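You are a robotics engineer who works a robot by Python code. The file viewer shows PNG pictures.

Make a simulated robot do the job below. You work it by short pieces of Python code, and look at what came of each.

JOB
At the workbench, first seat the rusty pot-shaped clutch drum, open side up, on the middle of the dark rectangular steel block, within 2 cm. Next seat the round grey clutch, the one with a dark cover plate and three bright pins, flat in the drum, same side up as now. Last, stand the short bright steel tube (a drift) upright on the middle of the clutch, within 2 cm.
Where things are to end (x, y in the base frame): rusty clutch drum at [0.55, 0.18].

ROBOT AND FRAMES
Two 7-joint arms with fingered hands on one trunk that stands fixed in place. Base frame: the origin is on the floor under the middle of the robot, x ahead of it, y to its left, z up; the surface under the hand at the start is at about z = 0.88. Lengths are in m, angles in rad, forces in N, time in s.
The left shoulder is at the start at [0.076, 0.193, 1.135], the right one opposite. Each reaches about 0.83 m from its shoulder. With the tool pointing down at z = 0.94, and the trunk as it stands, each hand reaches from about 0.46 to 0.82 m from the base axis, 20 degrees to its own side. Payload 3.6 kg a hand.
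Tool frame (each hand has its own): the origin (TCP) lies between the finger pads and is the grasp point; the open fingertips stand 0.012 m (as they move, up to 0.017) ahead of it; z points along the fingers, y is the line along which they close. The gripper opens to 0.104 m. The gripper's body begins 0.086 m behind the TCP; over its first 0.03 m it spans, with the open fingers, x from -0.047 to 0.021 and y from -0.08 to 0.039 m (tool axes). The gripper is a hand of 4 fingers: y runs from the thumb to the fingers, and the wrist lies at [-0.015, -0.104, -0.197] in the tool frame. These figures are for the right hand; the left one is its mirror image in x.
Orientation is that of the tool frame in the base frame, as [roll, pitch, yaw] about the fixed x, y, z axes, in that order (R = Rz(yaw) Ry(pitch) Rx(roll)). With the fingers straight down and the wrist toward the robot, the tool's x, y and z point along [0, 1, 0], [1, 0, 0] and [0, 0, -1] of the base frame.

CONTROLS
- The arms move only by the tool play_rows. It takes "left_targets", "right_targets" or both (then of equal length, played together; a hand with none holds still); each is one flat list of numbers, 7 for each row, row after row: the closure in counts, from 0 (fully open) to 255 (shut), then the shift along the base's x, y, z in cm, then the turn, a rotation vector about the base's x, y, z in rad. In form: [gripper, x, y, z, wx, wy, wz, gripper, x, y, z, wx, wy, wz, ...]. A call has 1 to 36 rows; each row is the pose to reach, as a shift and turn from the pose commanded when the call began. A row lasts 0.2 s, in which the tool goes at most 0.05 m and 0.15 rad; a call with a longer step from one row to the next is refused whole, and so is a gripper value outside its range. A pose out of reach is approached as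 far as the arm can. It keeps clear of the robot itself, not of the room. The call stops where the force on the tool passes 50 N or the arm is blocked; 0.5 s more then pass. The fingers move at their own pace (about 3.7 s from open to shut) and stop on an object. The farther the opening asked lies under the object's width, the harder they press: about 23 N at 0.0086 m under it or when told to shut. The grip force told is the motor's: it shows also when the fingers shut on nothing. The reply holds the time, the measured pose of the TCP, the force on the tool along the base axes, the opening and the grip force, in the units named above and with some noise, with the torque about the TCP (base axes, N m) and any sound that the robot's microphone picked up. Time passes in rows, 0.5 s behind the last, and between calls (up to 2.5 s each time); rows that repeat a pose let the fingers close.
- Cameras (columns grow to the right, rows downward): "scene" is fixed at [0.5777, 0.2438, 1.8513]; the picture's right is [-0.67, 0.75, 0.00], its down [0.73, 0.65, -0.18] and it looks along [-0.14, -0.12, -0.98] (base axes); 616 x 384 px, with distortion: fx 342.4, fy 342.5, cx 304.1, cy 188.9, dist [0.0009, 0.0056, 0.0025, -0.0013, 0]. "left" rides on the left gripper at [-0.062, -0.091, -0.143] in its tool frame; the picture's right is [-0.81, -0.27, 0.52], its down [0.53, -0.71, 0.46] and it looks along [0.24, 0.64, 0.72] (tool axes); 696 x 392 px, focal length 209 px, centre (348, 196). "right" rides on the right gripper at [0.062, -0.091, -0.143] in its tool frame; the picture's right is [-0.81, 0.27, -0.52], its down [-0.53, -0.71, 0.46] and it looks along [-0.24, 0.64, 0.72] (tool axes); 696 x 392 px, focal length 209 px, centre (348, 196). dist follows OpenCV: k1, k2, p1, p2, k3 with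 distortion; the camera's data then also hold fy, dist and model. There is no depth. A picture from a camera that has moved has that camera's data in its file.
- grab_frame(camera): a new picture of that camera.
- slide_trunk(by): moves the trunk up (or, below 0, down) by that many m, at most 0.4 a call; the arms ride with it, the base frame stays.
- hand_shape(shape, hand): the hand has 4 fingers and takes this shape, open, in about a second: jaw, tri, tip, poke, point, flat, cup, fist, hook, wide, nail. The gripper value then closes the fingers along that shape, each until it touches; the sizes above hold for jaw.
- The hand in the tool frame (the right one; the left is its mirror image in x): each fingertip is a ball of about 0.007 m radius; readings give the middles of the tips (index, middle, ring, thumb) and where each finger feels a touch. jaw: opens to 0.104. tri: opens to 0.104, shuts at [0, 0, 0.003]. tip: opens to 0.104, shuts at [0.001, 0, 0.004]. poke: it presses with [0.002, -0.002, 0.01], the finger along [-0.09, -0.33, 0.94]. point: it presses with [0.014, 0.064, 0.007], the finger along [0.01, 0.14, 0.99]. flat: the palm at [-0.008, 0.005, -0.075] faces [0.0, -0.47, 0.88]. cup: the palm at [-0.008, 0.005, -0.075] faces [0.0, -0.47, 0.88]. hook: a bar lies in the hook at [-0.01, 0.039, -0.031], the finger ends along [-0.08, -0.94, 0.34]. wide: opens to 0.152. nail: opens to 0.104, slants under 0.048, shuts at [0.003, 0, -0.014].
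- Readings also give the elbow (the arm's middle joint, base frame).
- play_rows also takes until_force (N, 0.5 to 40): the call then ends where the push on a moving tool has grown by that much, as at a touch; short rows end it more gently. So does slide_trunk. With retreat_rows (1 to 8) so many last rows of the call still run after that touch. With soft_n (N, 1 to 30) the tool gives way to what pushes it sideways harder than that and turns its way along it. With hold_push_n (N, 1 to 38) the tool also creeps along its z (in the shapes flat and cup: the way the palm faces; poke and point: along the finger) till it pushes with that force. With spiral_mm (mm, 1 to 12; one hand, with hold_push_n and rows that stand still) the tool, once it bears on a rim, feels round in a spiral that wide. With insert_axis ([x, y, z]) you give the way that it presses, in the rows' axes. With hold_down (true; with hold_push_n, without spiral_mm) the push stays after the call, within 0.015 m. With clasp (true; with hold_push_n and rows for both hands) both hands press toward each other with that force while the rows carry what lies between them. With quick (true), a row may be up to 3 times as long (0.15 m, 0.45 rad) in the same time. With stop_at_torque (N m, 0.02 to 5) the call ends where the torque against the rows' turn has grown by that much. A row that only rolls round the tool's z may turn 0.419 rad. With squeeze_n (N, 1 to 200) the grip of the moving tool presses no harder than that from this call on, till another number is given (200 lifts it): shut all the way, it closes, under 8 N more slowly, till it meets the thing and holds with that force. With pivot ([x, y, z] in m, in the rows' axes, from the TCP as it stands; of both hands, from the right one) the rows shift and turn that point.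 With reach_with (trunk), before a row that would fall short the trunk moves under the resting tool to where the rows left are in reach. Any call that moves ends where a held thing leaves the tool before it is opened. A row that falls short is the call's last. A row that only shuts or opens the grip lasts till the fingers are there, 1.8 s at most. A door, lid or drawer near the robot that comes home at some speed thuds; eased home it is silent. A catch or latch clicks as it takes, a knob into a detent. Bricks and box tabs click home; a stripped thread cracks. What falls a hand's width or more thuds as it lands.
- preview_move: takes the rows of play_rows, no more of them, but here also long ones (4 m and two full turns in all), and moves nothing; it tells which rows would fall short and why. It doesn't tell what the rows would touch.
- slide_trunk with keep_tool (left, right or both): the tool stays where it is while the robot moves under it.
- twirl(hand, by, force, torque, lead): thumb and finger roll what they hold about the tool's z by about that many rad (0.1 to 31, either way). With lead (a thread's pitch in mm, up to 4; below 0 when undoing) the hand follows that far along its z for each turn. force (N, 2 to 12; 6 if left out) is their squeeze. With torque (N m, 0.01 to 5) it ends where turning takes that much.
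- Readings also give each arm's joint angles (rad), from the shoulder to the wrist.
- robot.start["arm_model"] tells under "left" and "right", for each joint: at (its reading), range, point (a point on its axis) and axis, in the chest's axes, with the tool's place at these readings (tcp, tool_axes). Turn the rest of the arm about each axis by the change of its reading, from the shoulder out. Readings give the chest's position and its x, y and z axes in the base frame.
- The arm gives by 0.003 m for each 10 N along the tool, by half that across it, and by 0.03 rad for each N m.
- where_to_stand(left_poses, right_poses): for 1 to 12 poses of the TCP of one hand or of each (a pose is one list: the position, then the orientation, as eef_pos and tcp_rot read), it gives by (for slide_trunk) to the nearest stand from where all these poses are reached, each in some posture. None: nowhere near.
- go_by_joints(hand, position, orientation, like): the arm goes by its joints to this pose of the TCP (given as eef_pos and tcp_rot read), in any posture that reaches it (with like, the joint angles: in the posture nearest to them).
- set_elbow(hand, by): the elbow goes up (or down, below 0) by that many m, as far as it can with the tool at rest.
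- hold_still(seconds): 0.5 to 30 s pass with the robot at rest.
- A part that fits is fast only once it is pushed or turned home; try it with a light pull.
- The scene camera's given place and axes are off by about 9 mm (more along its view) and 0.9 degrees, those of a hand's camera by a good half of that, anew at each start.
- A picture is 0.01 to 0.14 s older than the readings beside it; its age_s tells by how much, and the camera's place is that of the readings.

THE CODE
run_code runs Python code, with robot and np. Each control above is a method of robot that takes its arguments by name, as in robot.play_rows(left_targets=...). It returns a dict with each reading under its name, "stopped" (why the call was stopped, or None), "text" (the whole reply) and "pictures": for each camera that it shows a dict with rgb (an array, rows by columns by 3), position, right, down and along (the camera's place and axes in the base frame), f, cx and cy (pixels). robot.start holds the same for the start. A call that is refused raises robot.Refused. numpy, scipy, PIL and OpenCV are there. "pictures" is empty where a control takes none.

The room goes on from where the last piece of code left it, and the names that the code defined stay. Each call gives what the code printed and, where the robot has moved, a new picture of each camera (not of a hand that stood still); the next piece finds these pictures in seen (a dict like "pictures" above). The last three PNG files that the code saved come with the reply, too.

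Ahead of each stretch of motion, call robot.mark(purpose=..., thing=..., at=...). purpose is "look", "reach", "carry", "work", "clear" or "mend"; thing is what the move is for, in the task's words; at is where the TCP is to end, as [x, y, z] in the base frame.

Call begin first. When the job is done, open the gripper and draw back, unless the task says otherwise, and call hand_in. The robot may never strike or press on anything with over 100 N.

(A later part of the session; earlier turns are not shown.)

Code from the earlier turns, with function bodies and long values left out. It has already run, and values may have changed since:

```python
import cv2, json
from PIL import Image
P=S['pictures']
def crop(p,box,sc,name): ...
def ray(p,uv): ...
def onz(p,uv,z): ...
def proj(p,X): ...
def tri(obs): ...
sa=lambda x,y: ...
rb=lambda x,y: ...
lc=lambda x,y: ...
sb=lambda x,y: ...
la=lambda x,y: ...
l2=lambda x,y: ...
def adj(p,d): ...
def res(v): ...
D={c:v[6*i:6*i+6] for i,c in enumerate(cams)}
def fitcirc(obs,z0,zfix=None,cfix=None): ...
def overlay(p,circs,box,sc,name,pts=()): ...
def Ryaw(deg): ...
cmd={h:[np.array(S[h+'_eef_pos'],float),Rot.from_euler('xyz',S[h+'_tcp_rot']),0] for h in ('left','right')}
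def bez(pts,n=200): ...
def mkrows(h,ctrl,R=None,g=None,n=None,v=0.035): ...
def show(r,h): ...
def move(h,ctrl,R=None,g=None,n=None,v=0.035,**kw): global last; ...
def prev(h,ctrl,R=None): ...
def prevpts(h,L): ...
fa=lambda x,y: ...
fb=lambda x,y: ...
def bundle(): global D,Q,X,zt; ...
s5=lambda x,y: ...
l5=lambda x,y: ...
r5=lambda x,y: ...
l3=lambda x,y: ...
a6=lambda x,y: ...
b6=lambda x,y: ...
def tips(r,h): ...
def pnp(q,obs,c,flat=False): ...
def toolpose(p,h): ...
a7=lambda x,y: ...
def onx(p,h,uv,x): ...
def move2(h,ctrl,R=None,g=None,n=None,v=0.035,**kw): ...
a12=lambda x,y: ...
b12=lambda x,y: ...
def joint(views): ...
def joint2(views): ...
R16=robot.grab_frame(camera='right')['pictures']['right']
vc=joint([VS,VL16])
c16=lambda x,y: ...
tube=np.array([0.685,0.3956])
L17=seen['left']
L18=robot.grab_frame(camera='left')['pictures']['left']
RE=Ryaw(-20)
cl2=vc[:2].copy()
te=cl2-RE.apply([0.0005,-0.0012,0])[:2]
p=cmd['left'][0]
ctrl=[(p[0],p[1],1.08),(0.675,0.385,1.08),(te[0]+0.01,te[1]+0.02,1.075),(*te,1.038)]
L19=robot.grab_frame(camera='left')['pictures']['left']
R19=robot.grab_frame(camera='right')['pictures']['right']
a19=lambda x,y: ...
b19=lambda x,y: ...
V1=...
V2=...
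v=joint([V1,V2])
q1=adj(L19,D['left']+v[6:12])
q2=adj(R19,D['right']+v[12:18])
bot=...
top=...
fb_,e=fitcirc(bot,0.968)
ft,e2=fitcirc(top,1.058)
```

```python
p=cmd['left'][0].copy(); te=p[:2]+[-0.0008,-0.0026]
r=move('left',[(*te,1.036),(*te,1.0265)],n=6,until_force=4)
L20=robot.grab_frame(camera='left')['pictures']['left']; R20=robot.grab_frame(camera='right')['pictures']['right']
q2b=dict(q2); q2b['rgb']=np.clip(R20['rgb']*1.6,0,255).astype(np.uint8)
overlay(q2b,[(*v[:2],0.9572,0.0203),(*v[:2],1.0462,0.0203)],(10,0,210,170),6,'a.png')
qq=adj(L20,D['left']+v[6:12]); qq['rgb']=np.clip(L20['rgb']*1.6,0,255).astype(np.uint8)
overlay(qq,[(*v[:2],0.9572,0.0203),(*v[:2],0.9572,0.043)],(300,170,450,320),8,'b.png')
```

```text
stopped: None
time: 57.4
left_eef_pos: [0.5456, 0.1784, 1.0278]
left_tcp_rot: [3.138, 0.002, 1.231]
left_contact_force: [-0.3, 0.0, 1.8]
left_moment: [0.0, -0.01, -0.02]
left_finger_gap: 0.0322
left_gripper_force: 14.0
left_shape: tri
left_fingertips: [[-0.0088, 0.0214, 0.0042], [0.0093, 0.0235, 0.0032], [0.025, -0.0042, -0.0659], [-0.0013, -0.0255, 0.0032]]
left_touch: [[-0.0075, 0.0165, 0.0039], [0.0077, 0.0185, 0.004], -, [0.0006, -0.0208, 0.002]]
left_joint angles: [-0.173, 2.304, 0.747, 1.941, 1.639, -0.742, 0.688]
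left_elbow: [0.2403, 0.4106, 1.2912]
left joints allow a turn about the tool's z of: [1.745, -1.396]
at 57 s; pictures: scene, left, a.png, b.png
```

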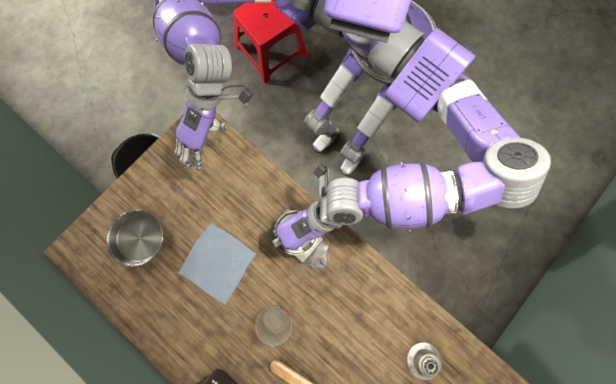

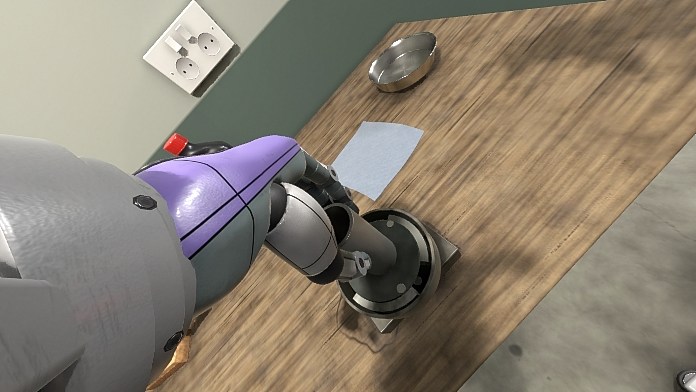

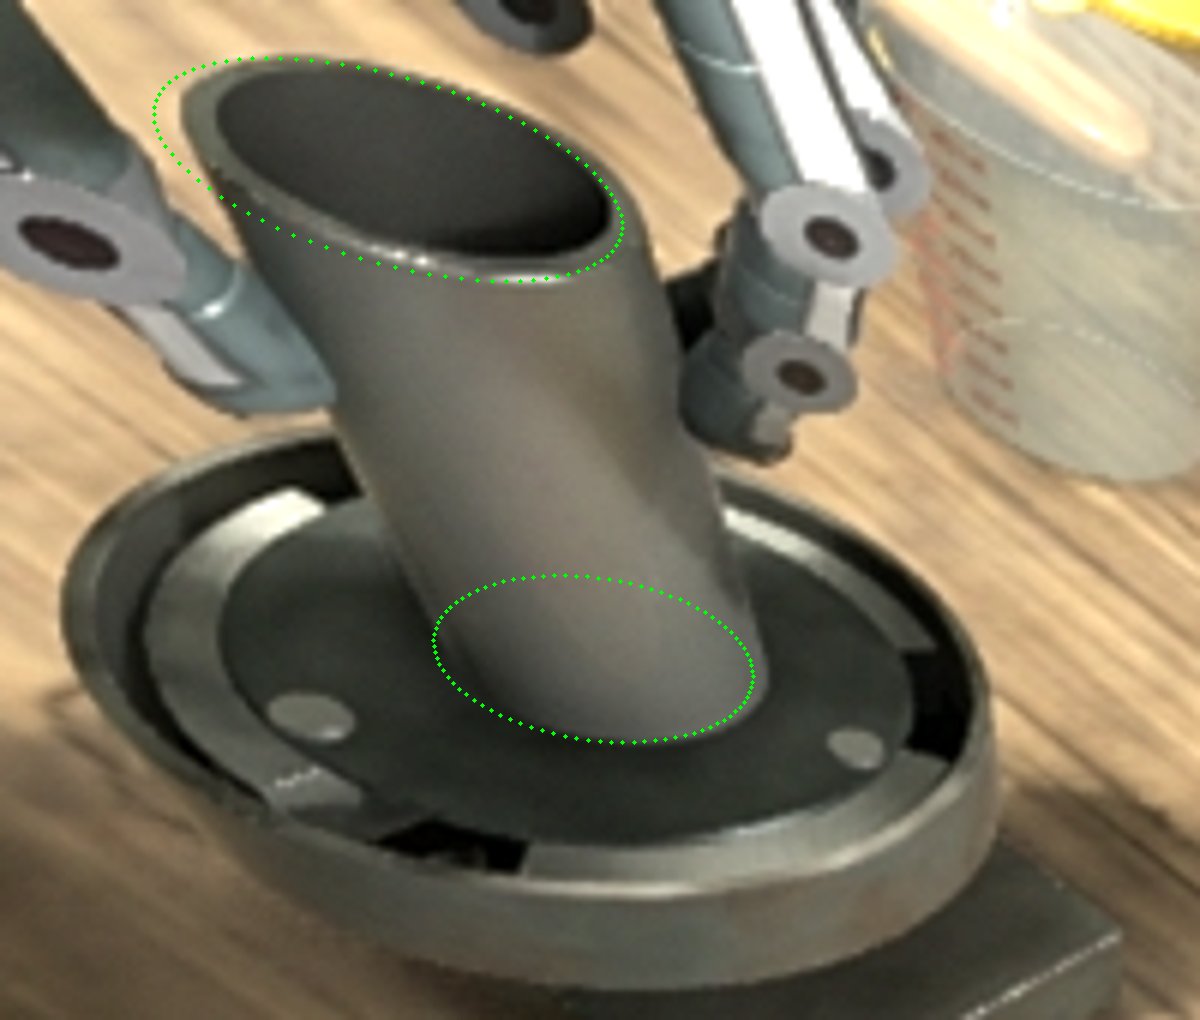

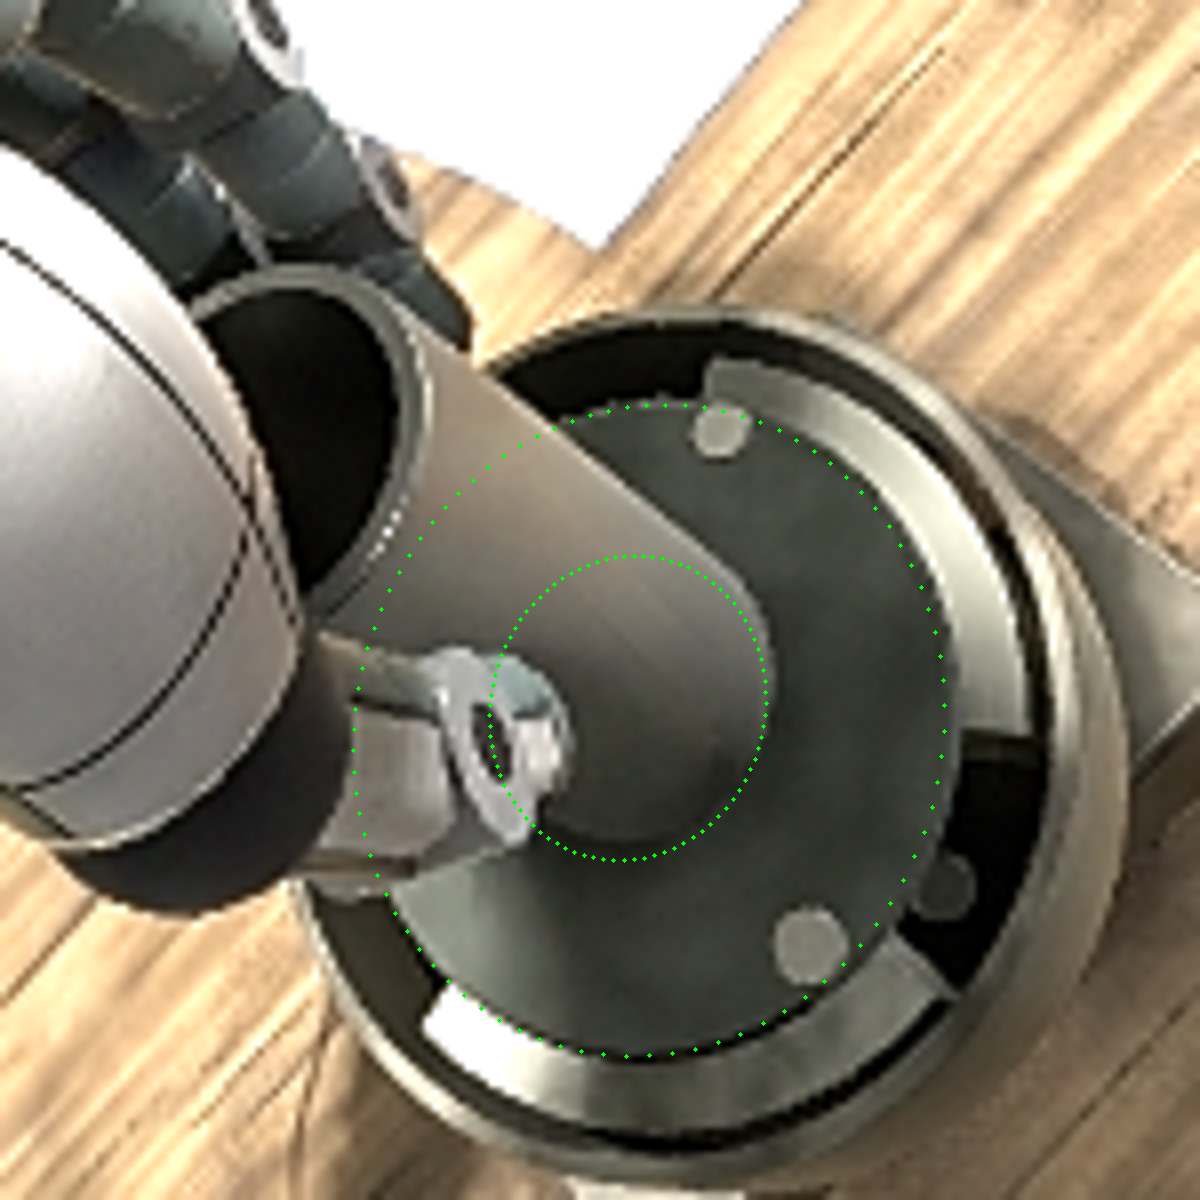

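```python
robot.mark(purpose="clear",thing="short bright steel tube",at=[0.50,0.40,1.12])
r=move2('left',[cmd['left'][0]],g=80,n=1)
if not r['stopped'] and r['left_finger_gap']>0.06:
    p=cmd['left'][0]
    r=move('left',[(p[0],p[1],1.13),(p[0],p[1],1.14),(0.50,0.40,1.12)],R=Ryaw(-12))
```

```text
stopped: None
time: 59.2
left_eef_pos: [0.5457, 0.1786, 1.0281]
left_tcp_rot: [3.139, 0.002, 1.231]
left_contact_force: [0.1, 0.1, 0.0]
left_mean force: [0.04, -0.1, -0.07]
left_moment: [0.0, 0.0, -0.02]
left_finger_gap: 0.072
left_gripper_force: 0.0
left_shape: tri
left_fingertips: [[-0.0089, 0.0426, 0.0042], [0.0089, 0.043, 0.004], [0.025, -0.0072, -0.0557], [-0.0004, -0.0444, 0.0031]]
left_joint angles: [-0.173, 2.304, 0.747, 1.941, 1.641, -0.744, 0.686]
left_elbow: [0.2403, 0.4106, 1.2912]
left joints allow a turn about the tool's z of: [1.745, -1.396]
stopped: None
time: 62.4
left_eef_pos: [0.5011, 0.4015, 1.1183]
left_tcp_rot: [3.141, 0.001, 1.369]
left_contact_force: [0.1, 0.6, 0.4]
left_moment: [0.03, 0.0, -0.02]
left_finger_gap: 0.0728
left_gripper_force: 0.1
left_shape: tri
left_fingertips: [[-0.0089, 0.0426, 0.0042], [0.0089, 0.043, 0.004], [0.025, -0.0072, -0.0557], [-0.0004, -0.0444, 0.0031]]
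left_joint angles: [0.18, 1.845, 0.709, 1.67, 1.82, -1.227, 0.089]
left_elbow: [0.1349, 0.4874, 1.224]
left joints allow a turn about the tool's z of: [1.571, -2.443]
at 62 s; pictures: scene, left
```

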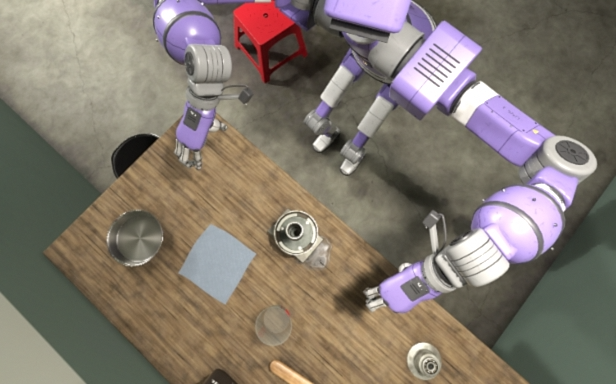

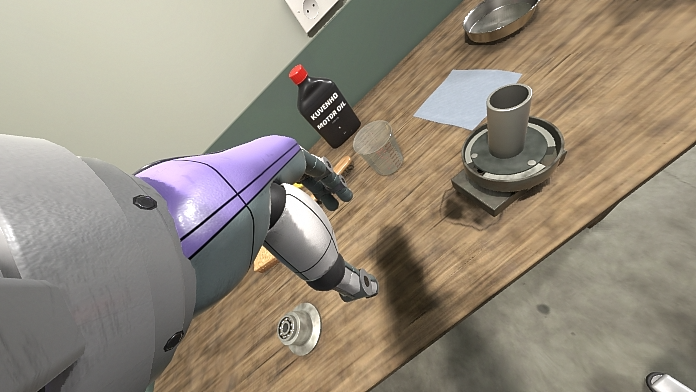

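```python
S21=seen['scene']; L21=seen['left']; R21=robot.grab_frame(camera='right')['pictures']['right']
C=[(*v[:2],0.9572,0.0203),(*v[:2],1.0462,0.0203),(0.5446,0.1803,0.9615,0.0557)]
overlay(adj(L21,D['left']),C,(440,70,580,225),7,'a.png')
overlay(adj(R21,D['right']),C,(10,0,210,200),5,'b.png')
d=np.abs(cv2.GaussianBlur(S21['rgb'],(3,3),0).astype(int)-cv2.GaussianBlur(P['scene']['rgb'],(3,3),0))
Image.fromarray(np.clip(d*3,0,255).astype(np.uint8)).resize((1232,768)).save('c.png')
```

```text
at 62 s; pictures: a.png, b.png, c.png
```

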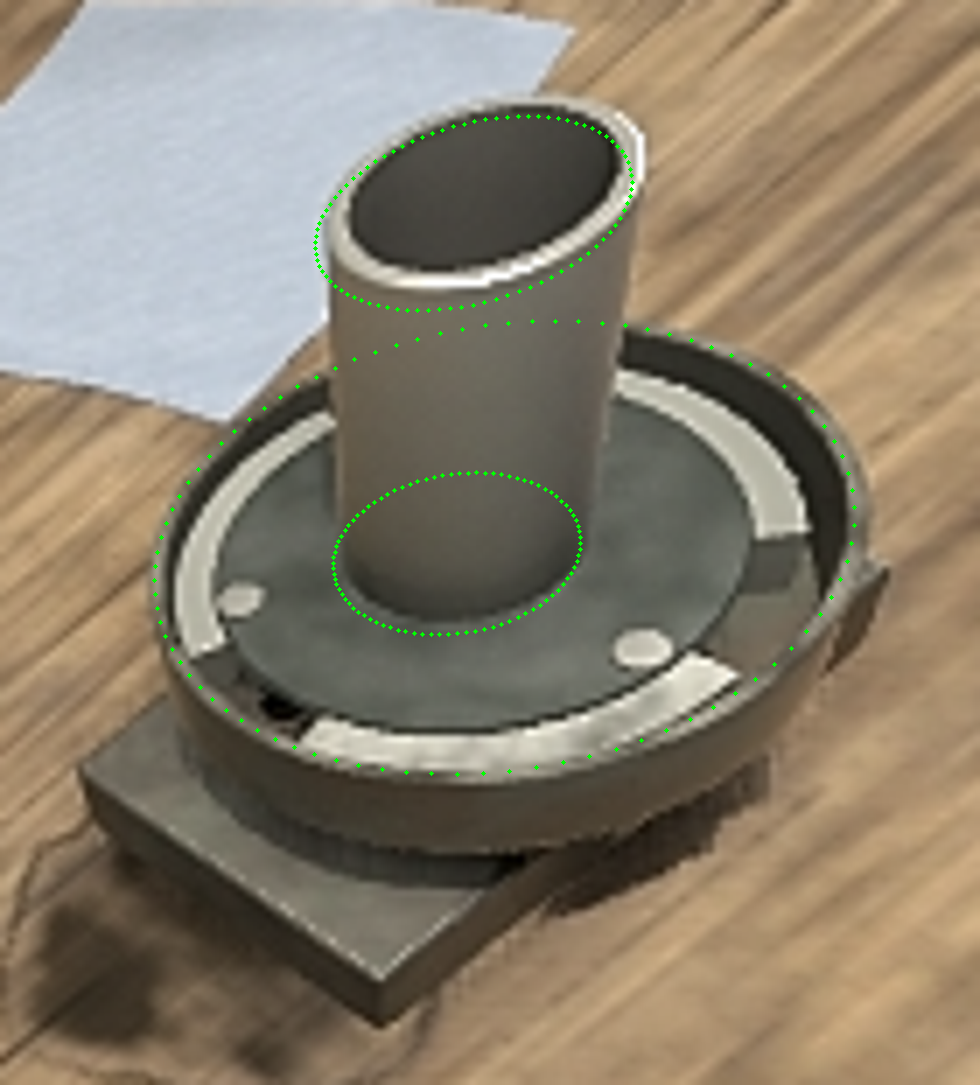

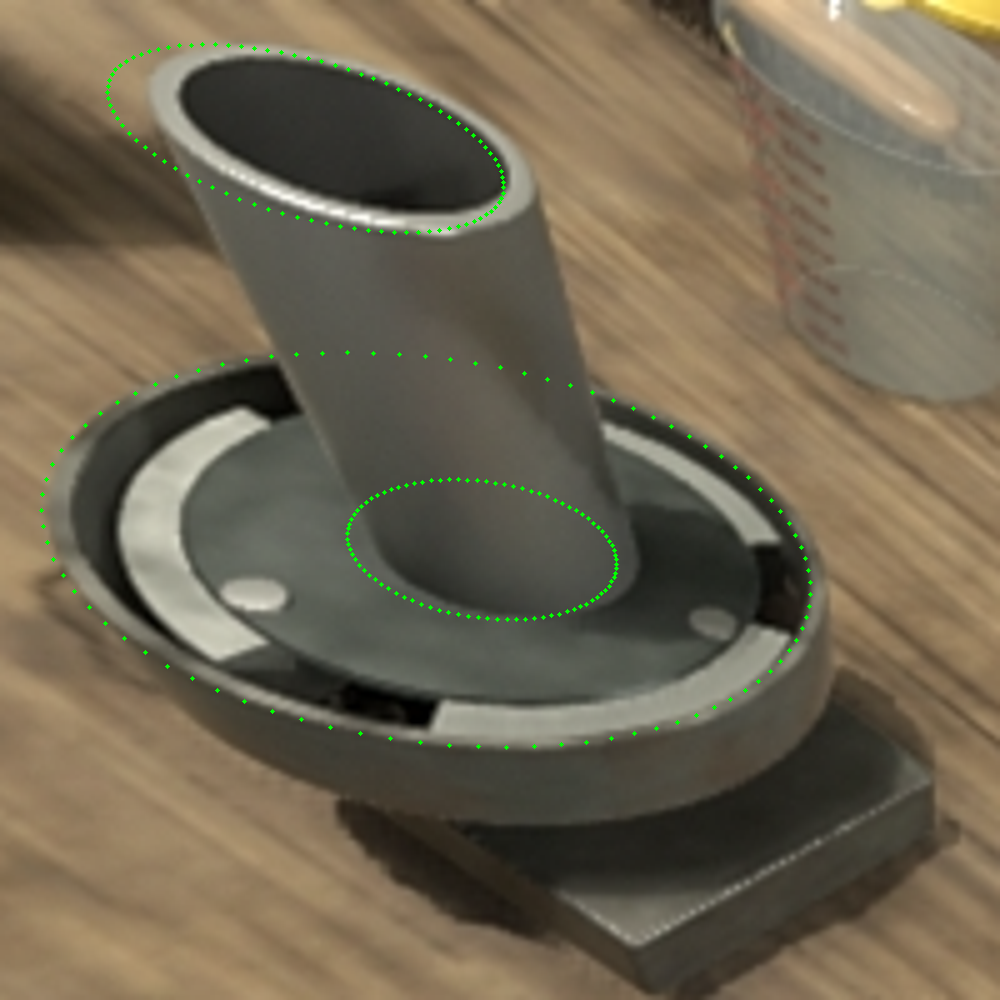

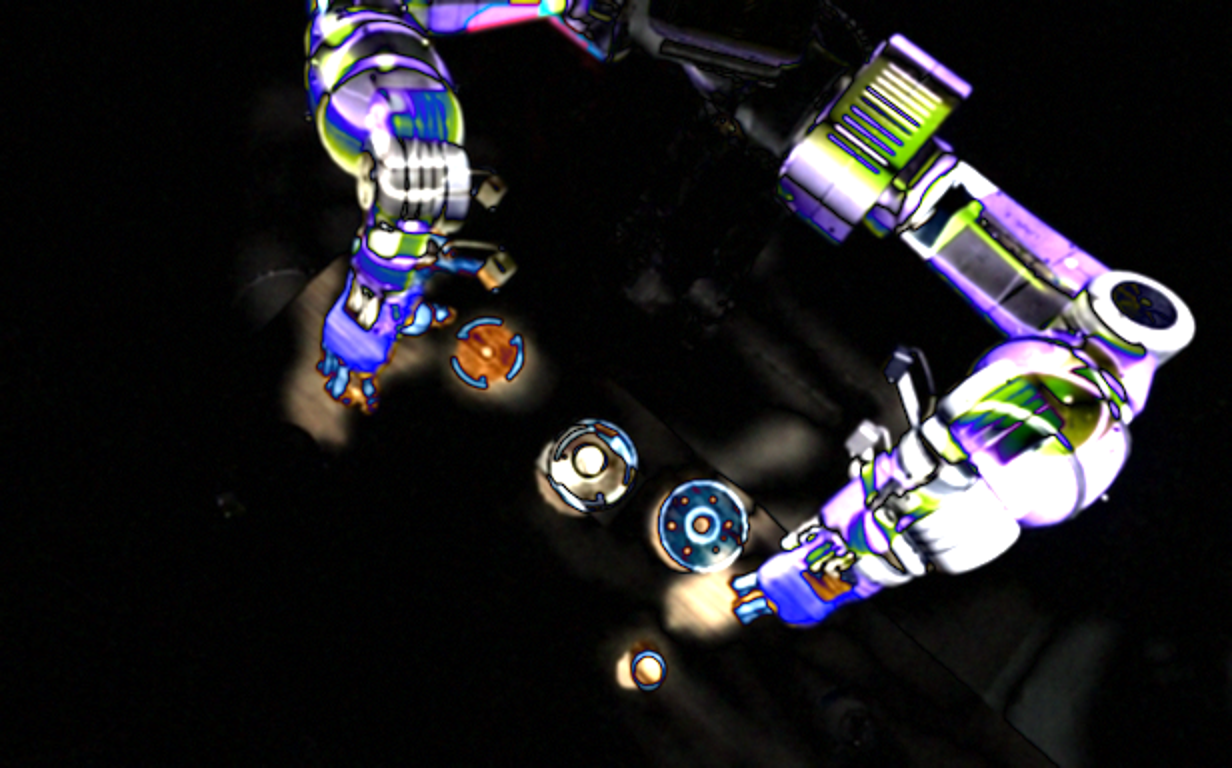

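Request:
hand_in()

```text
Handed in.
```

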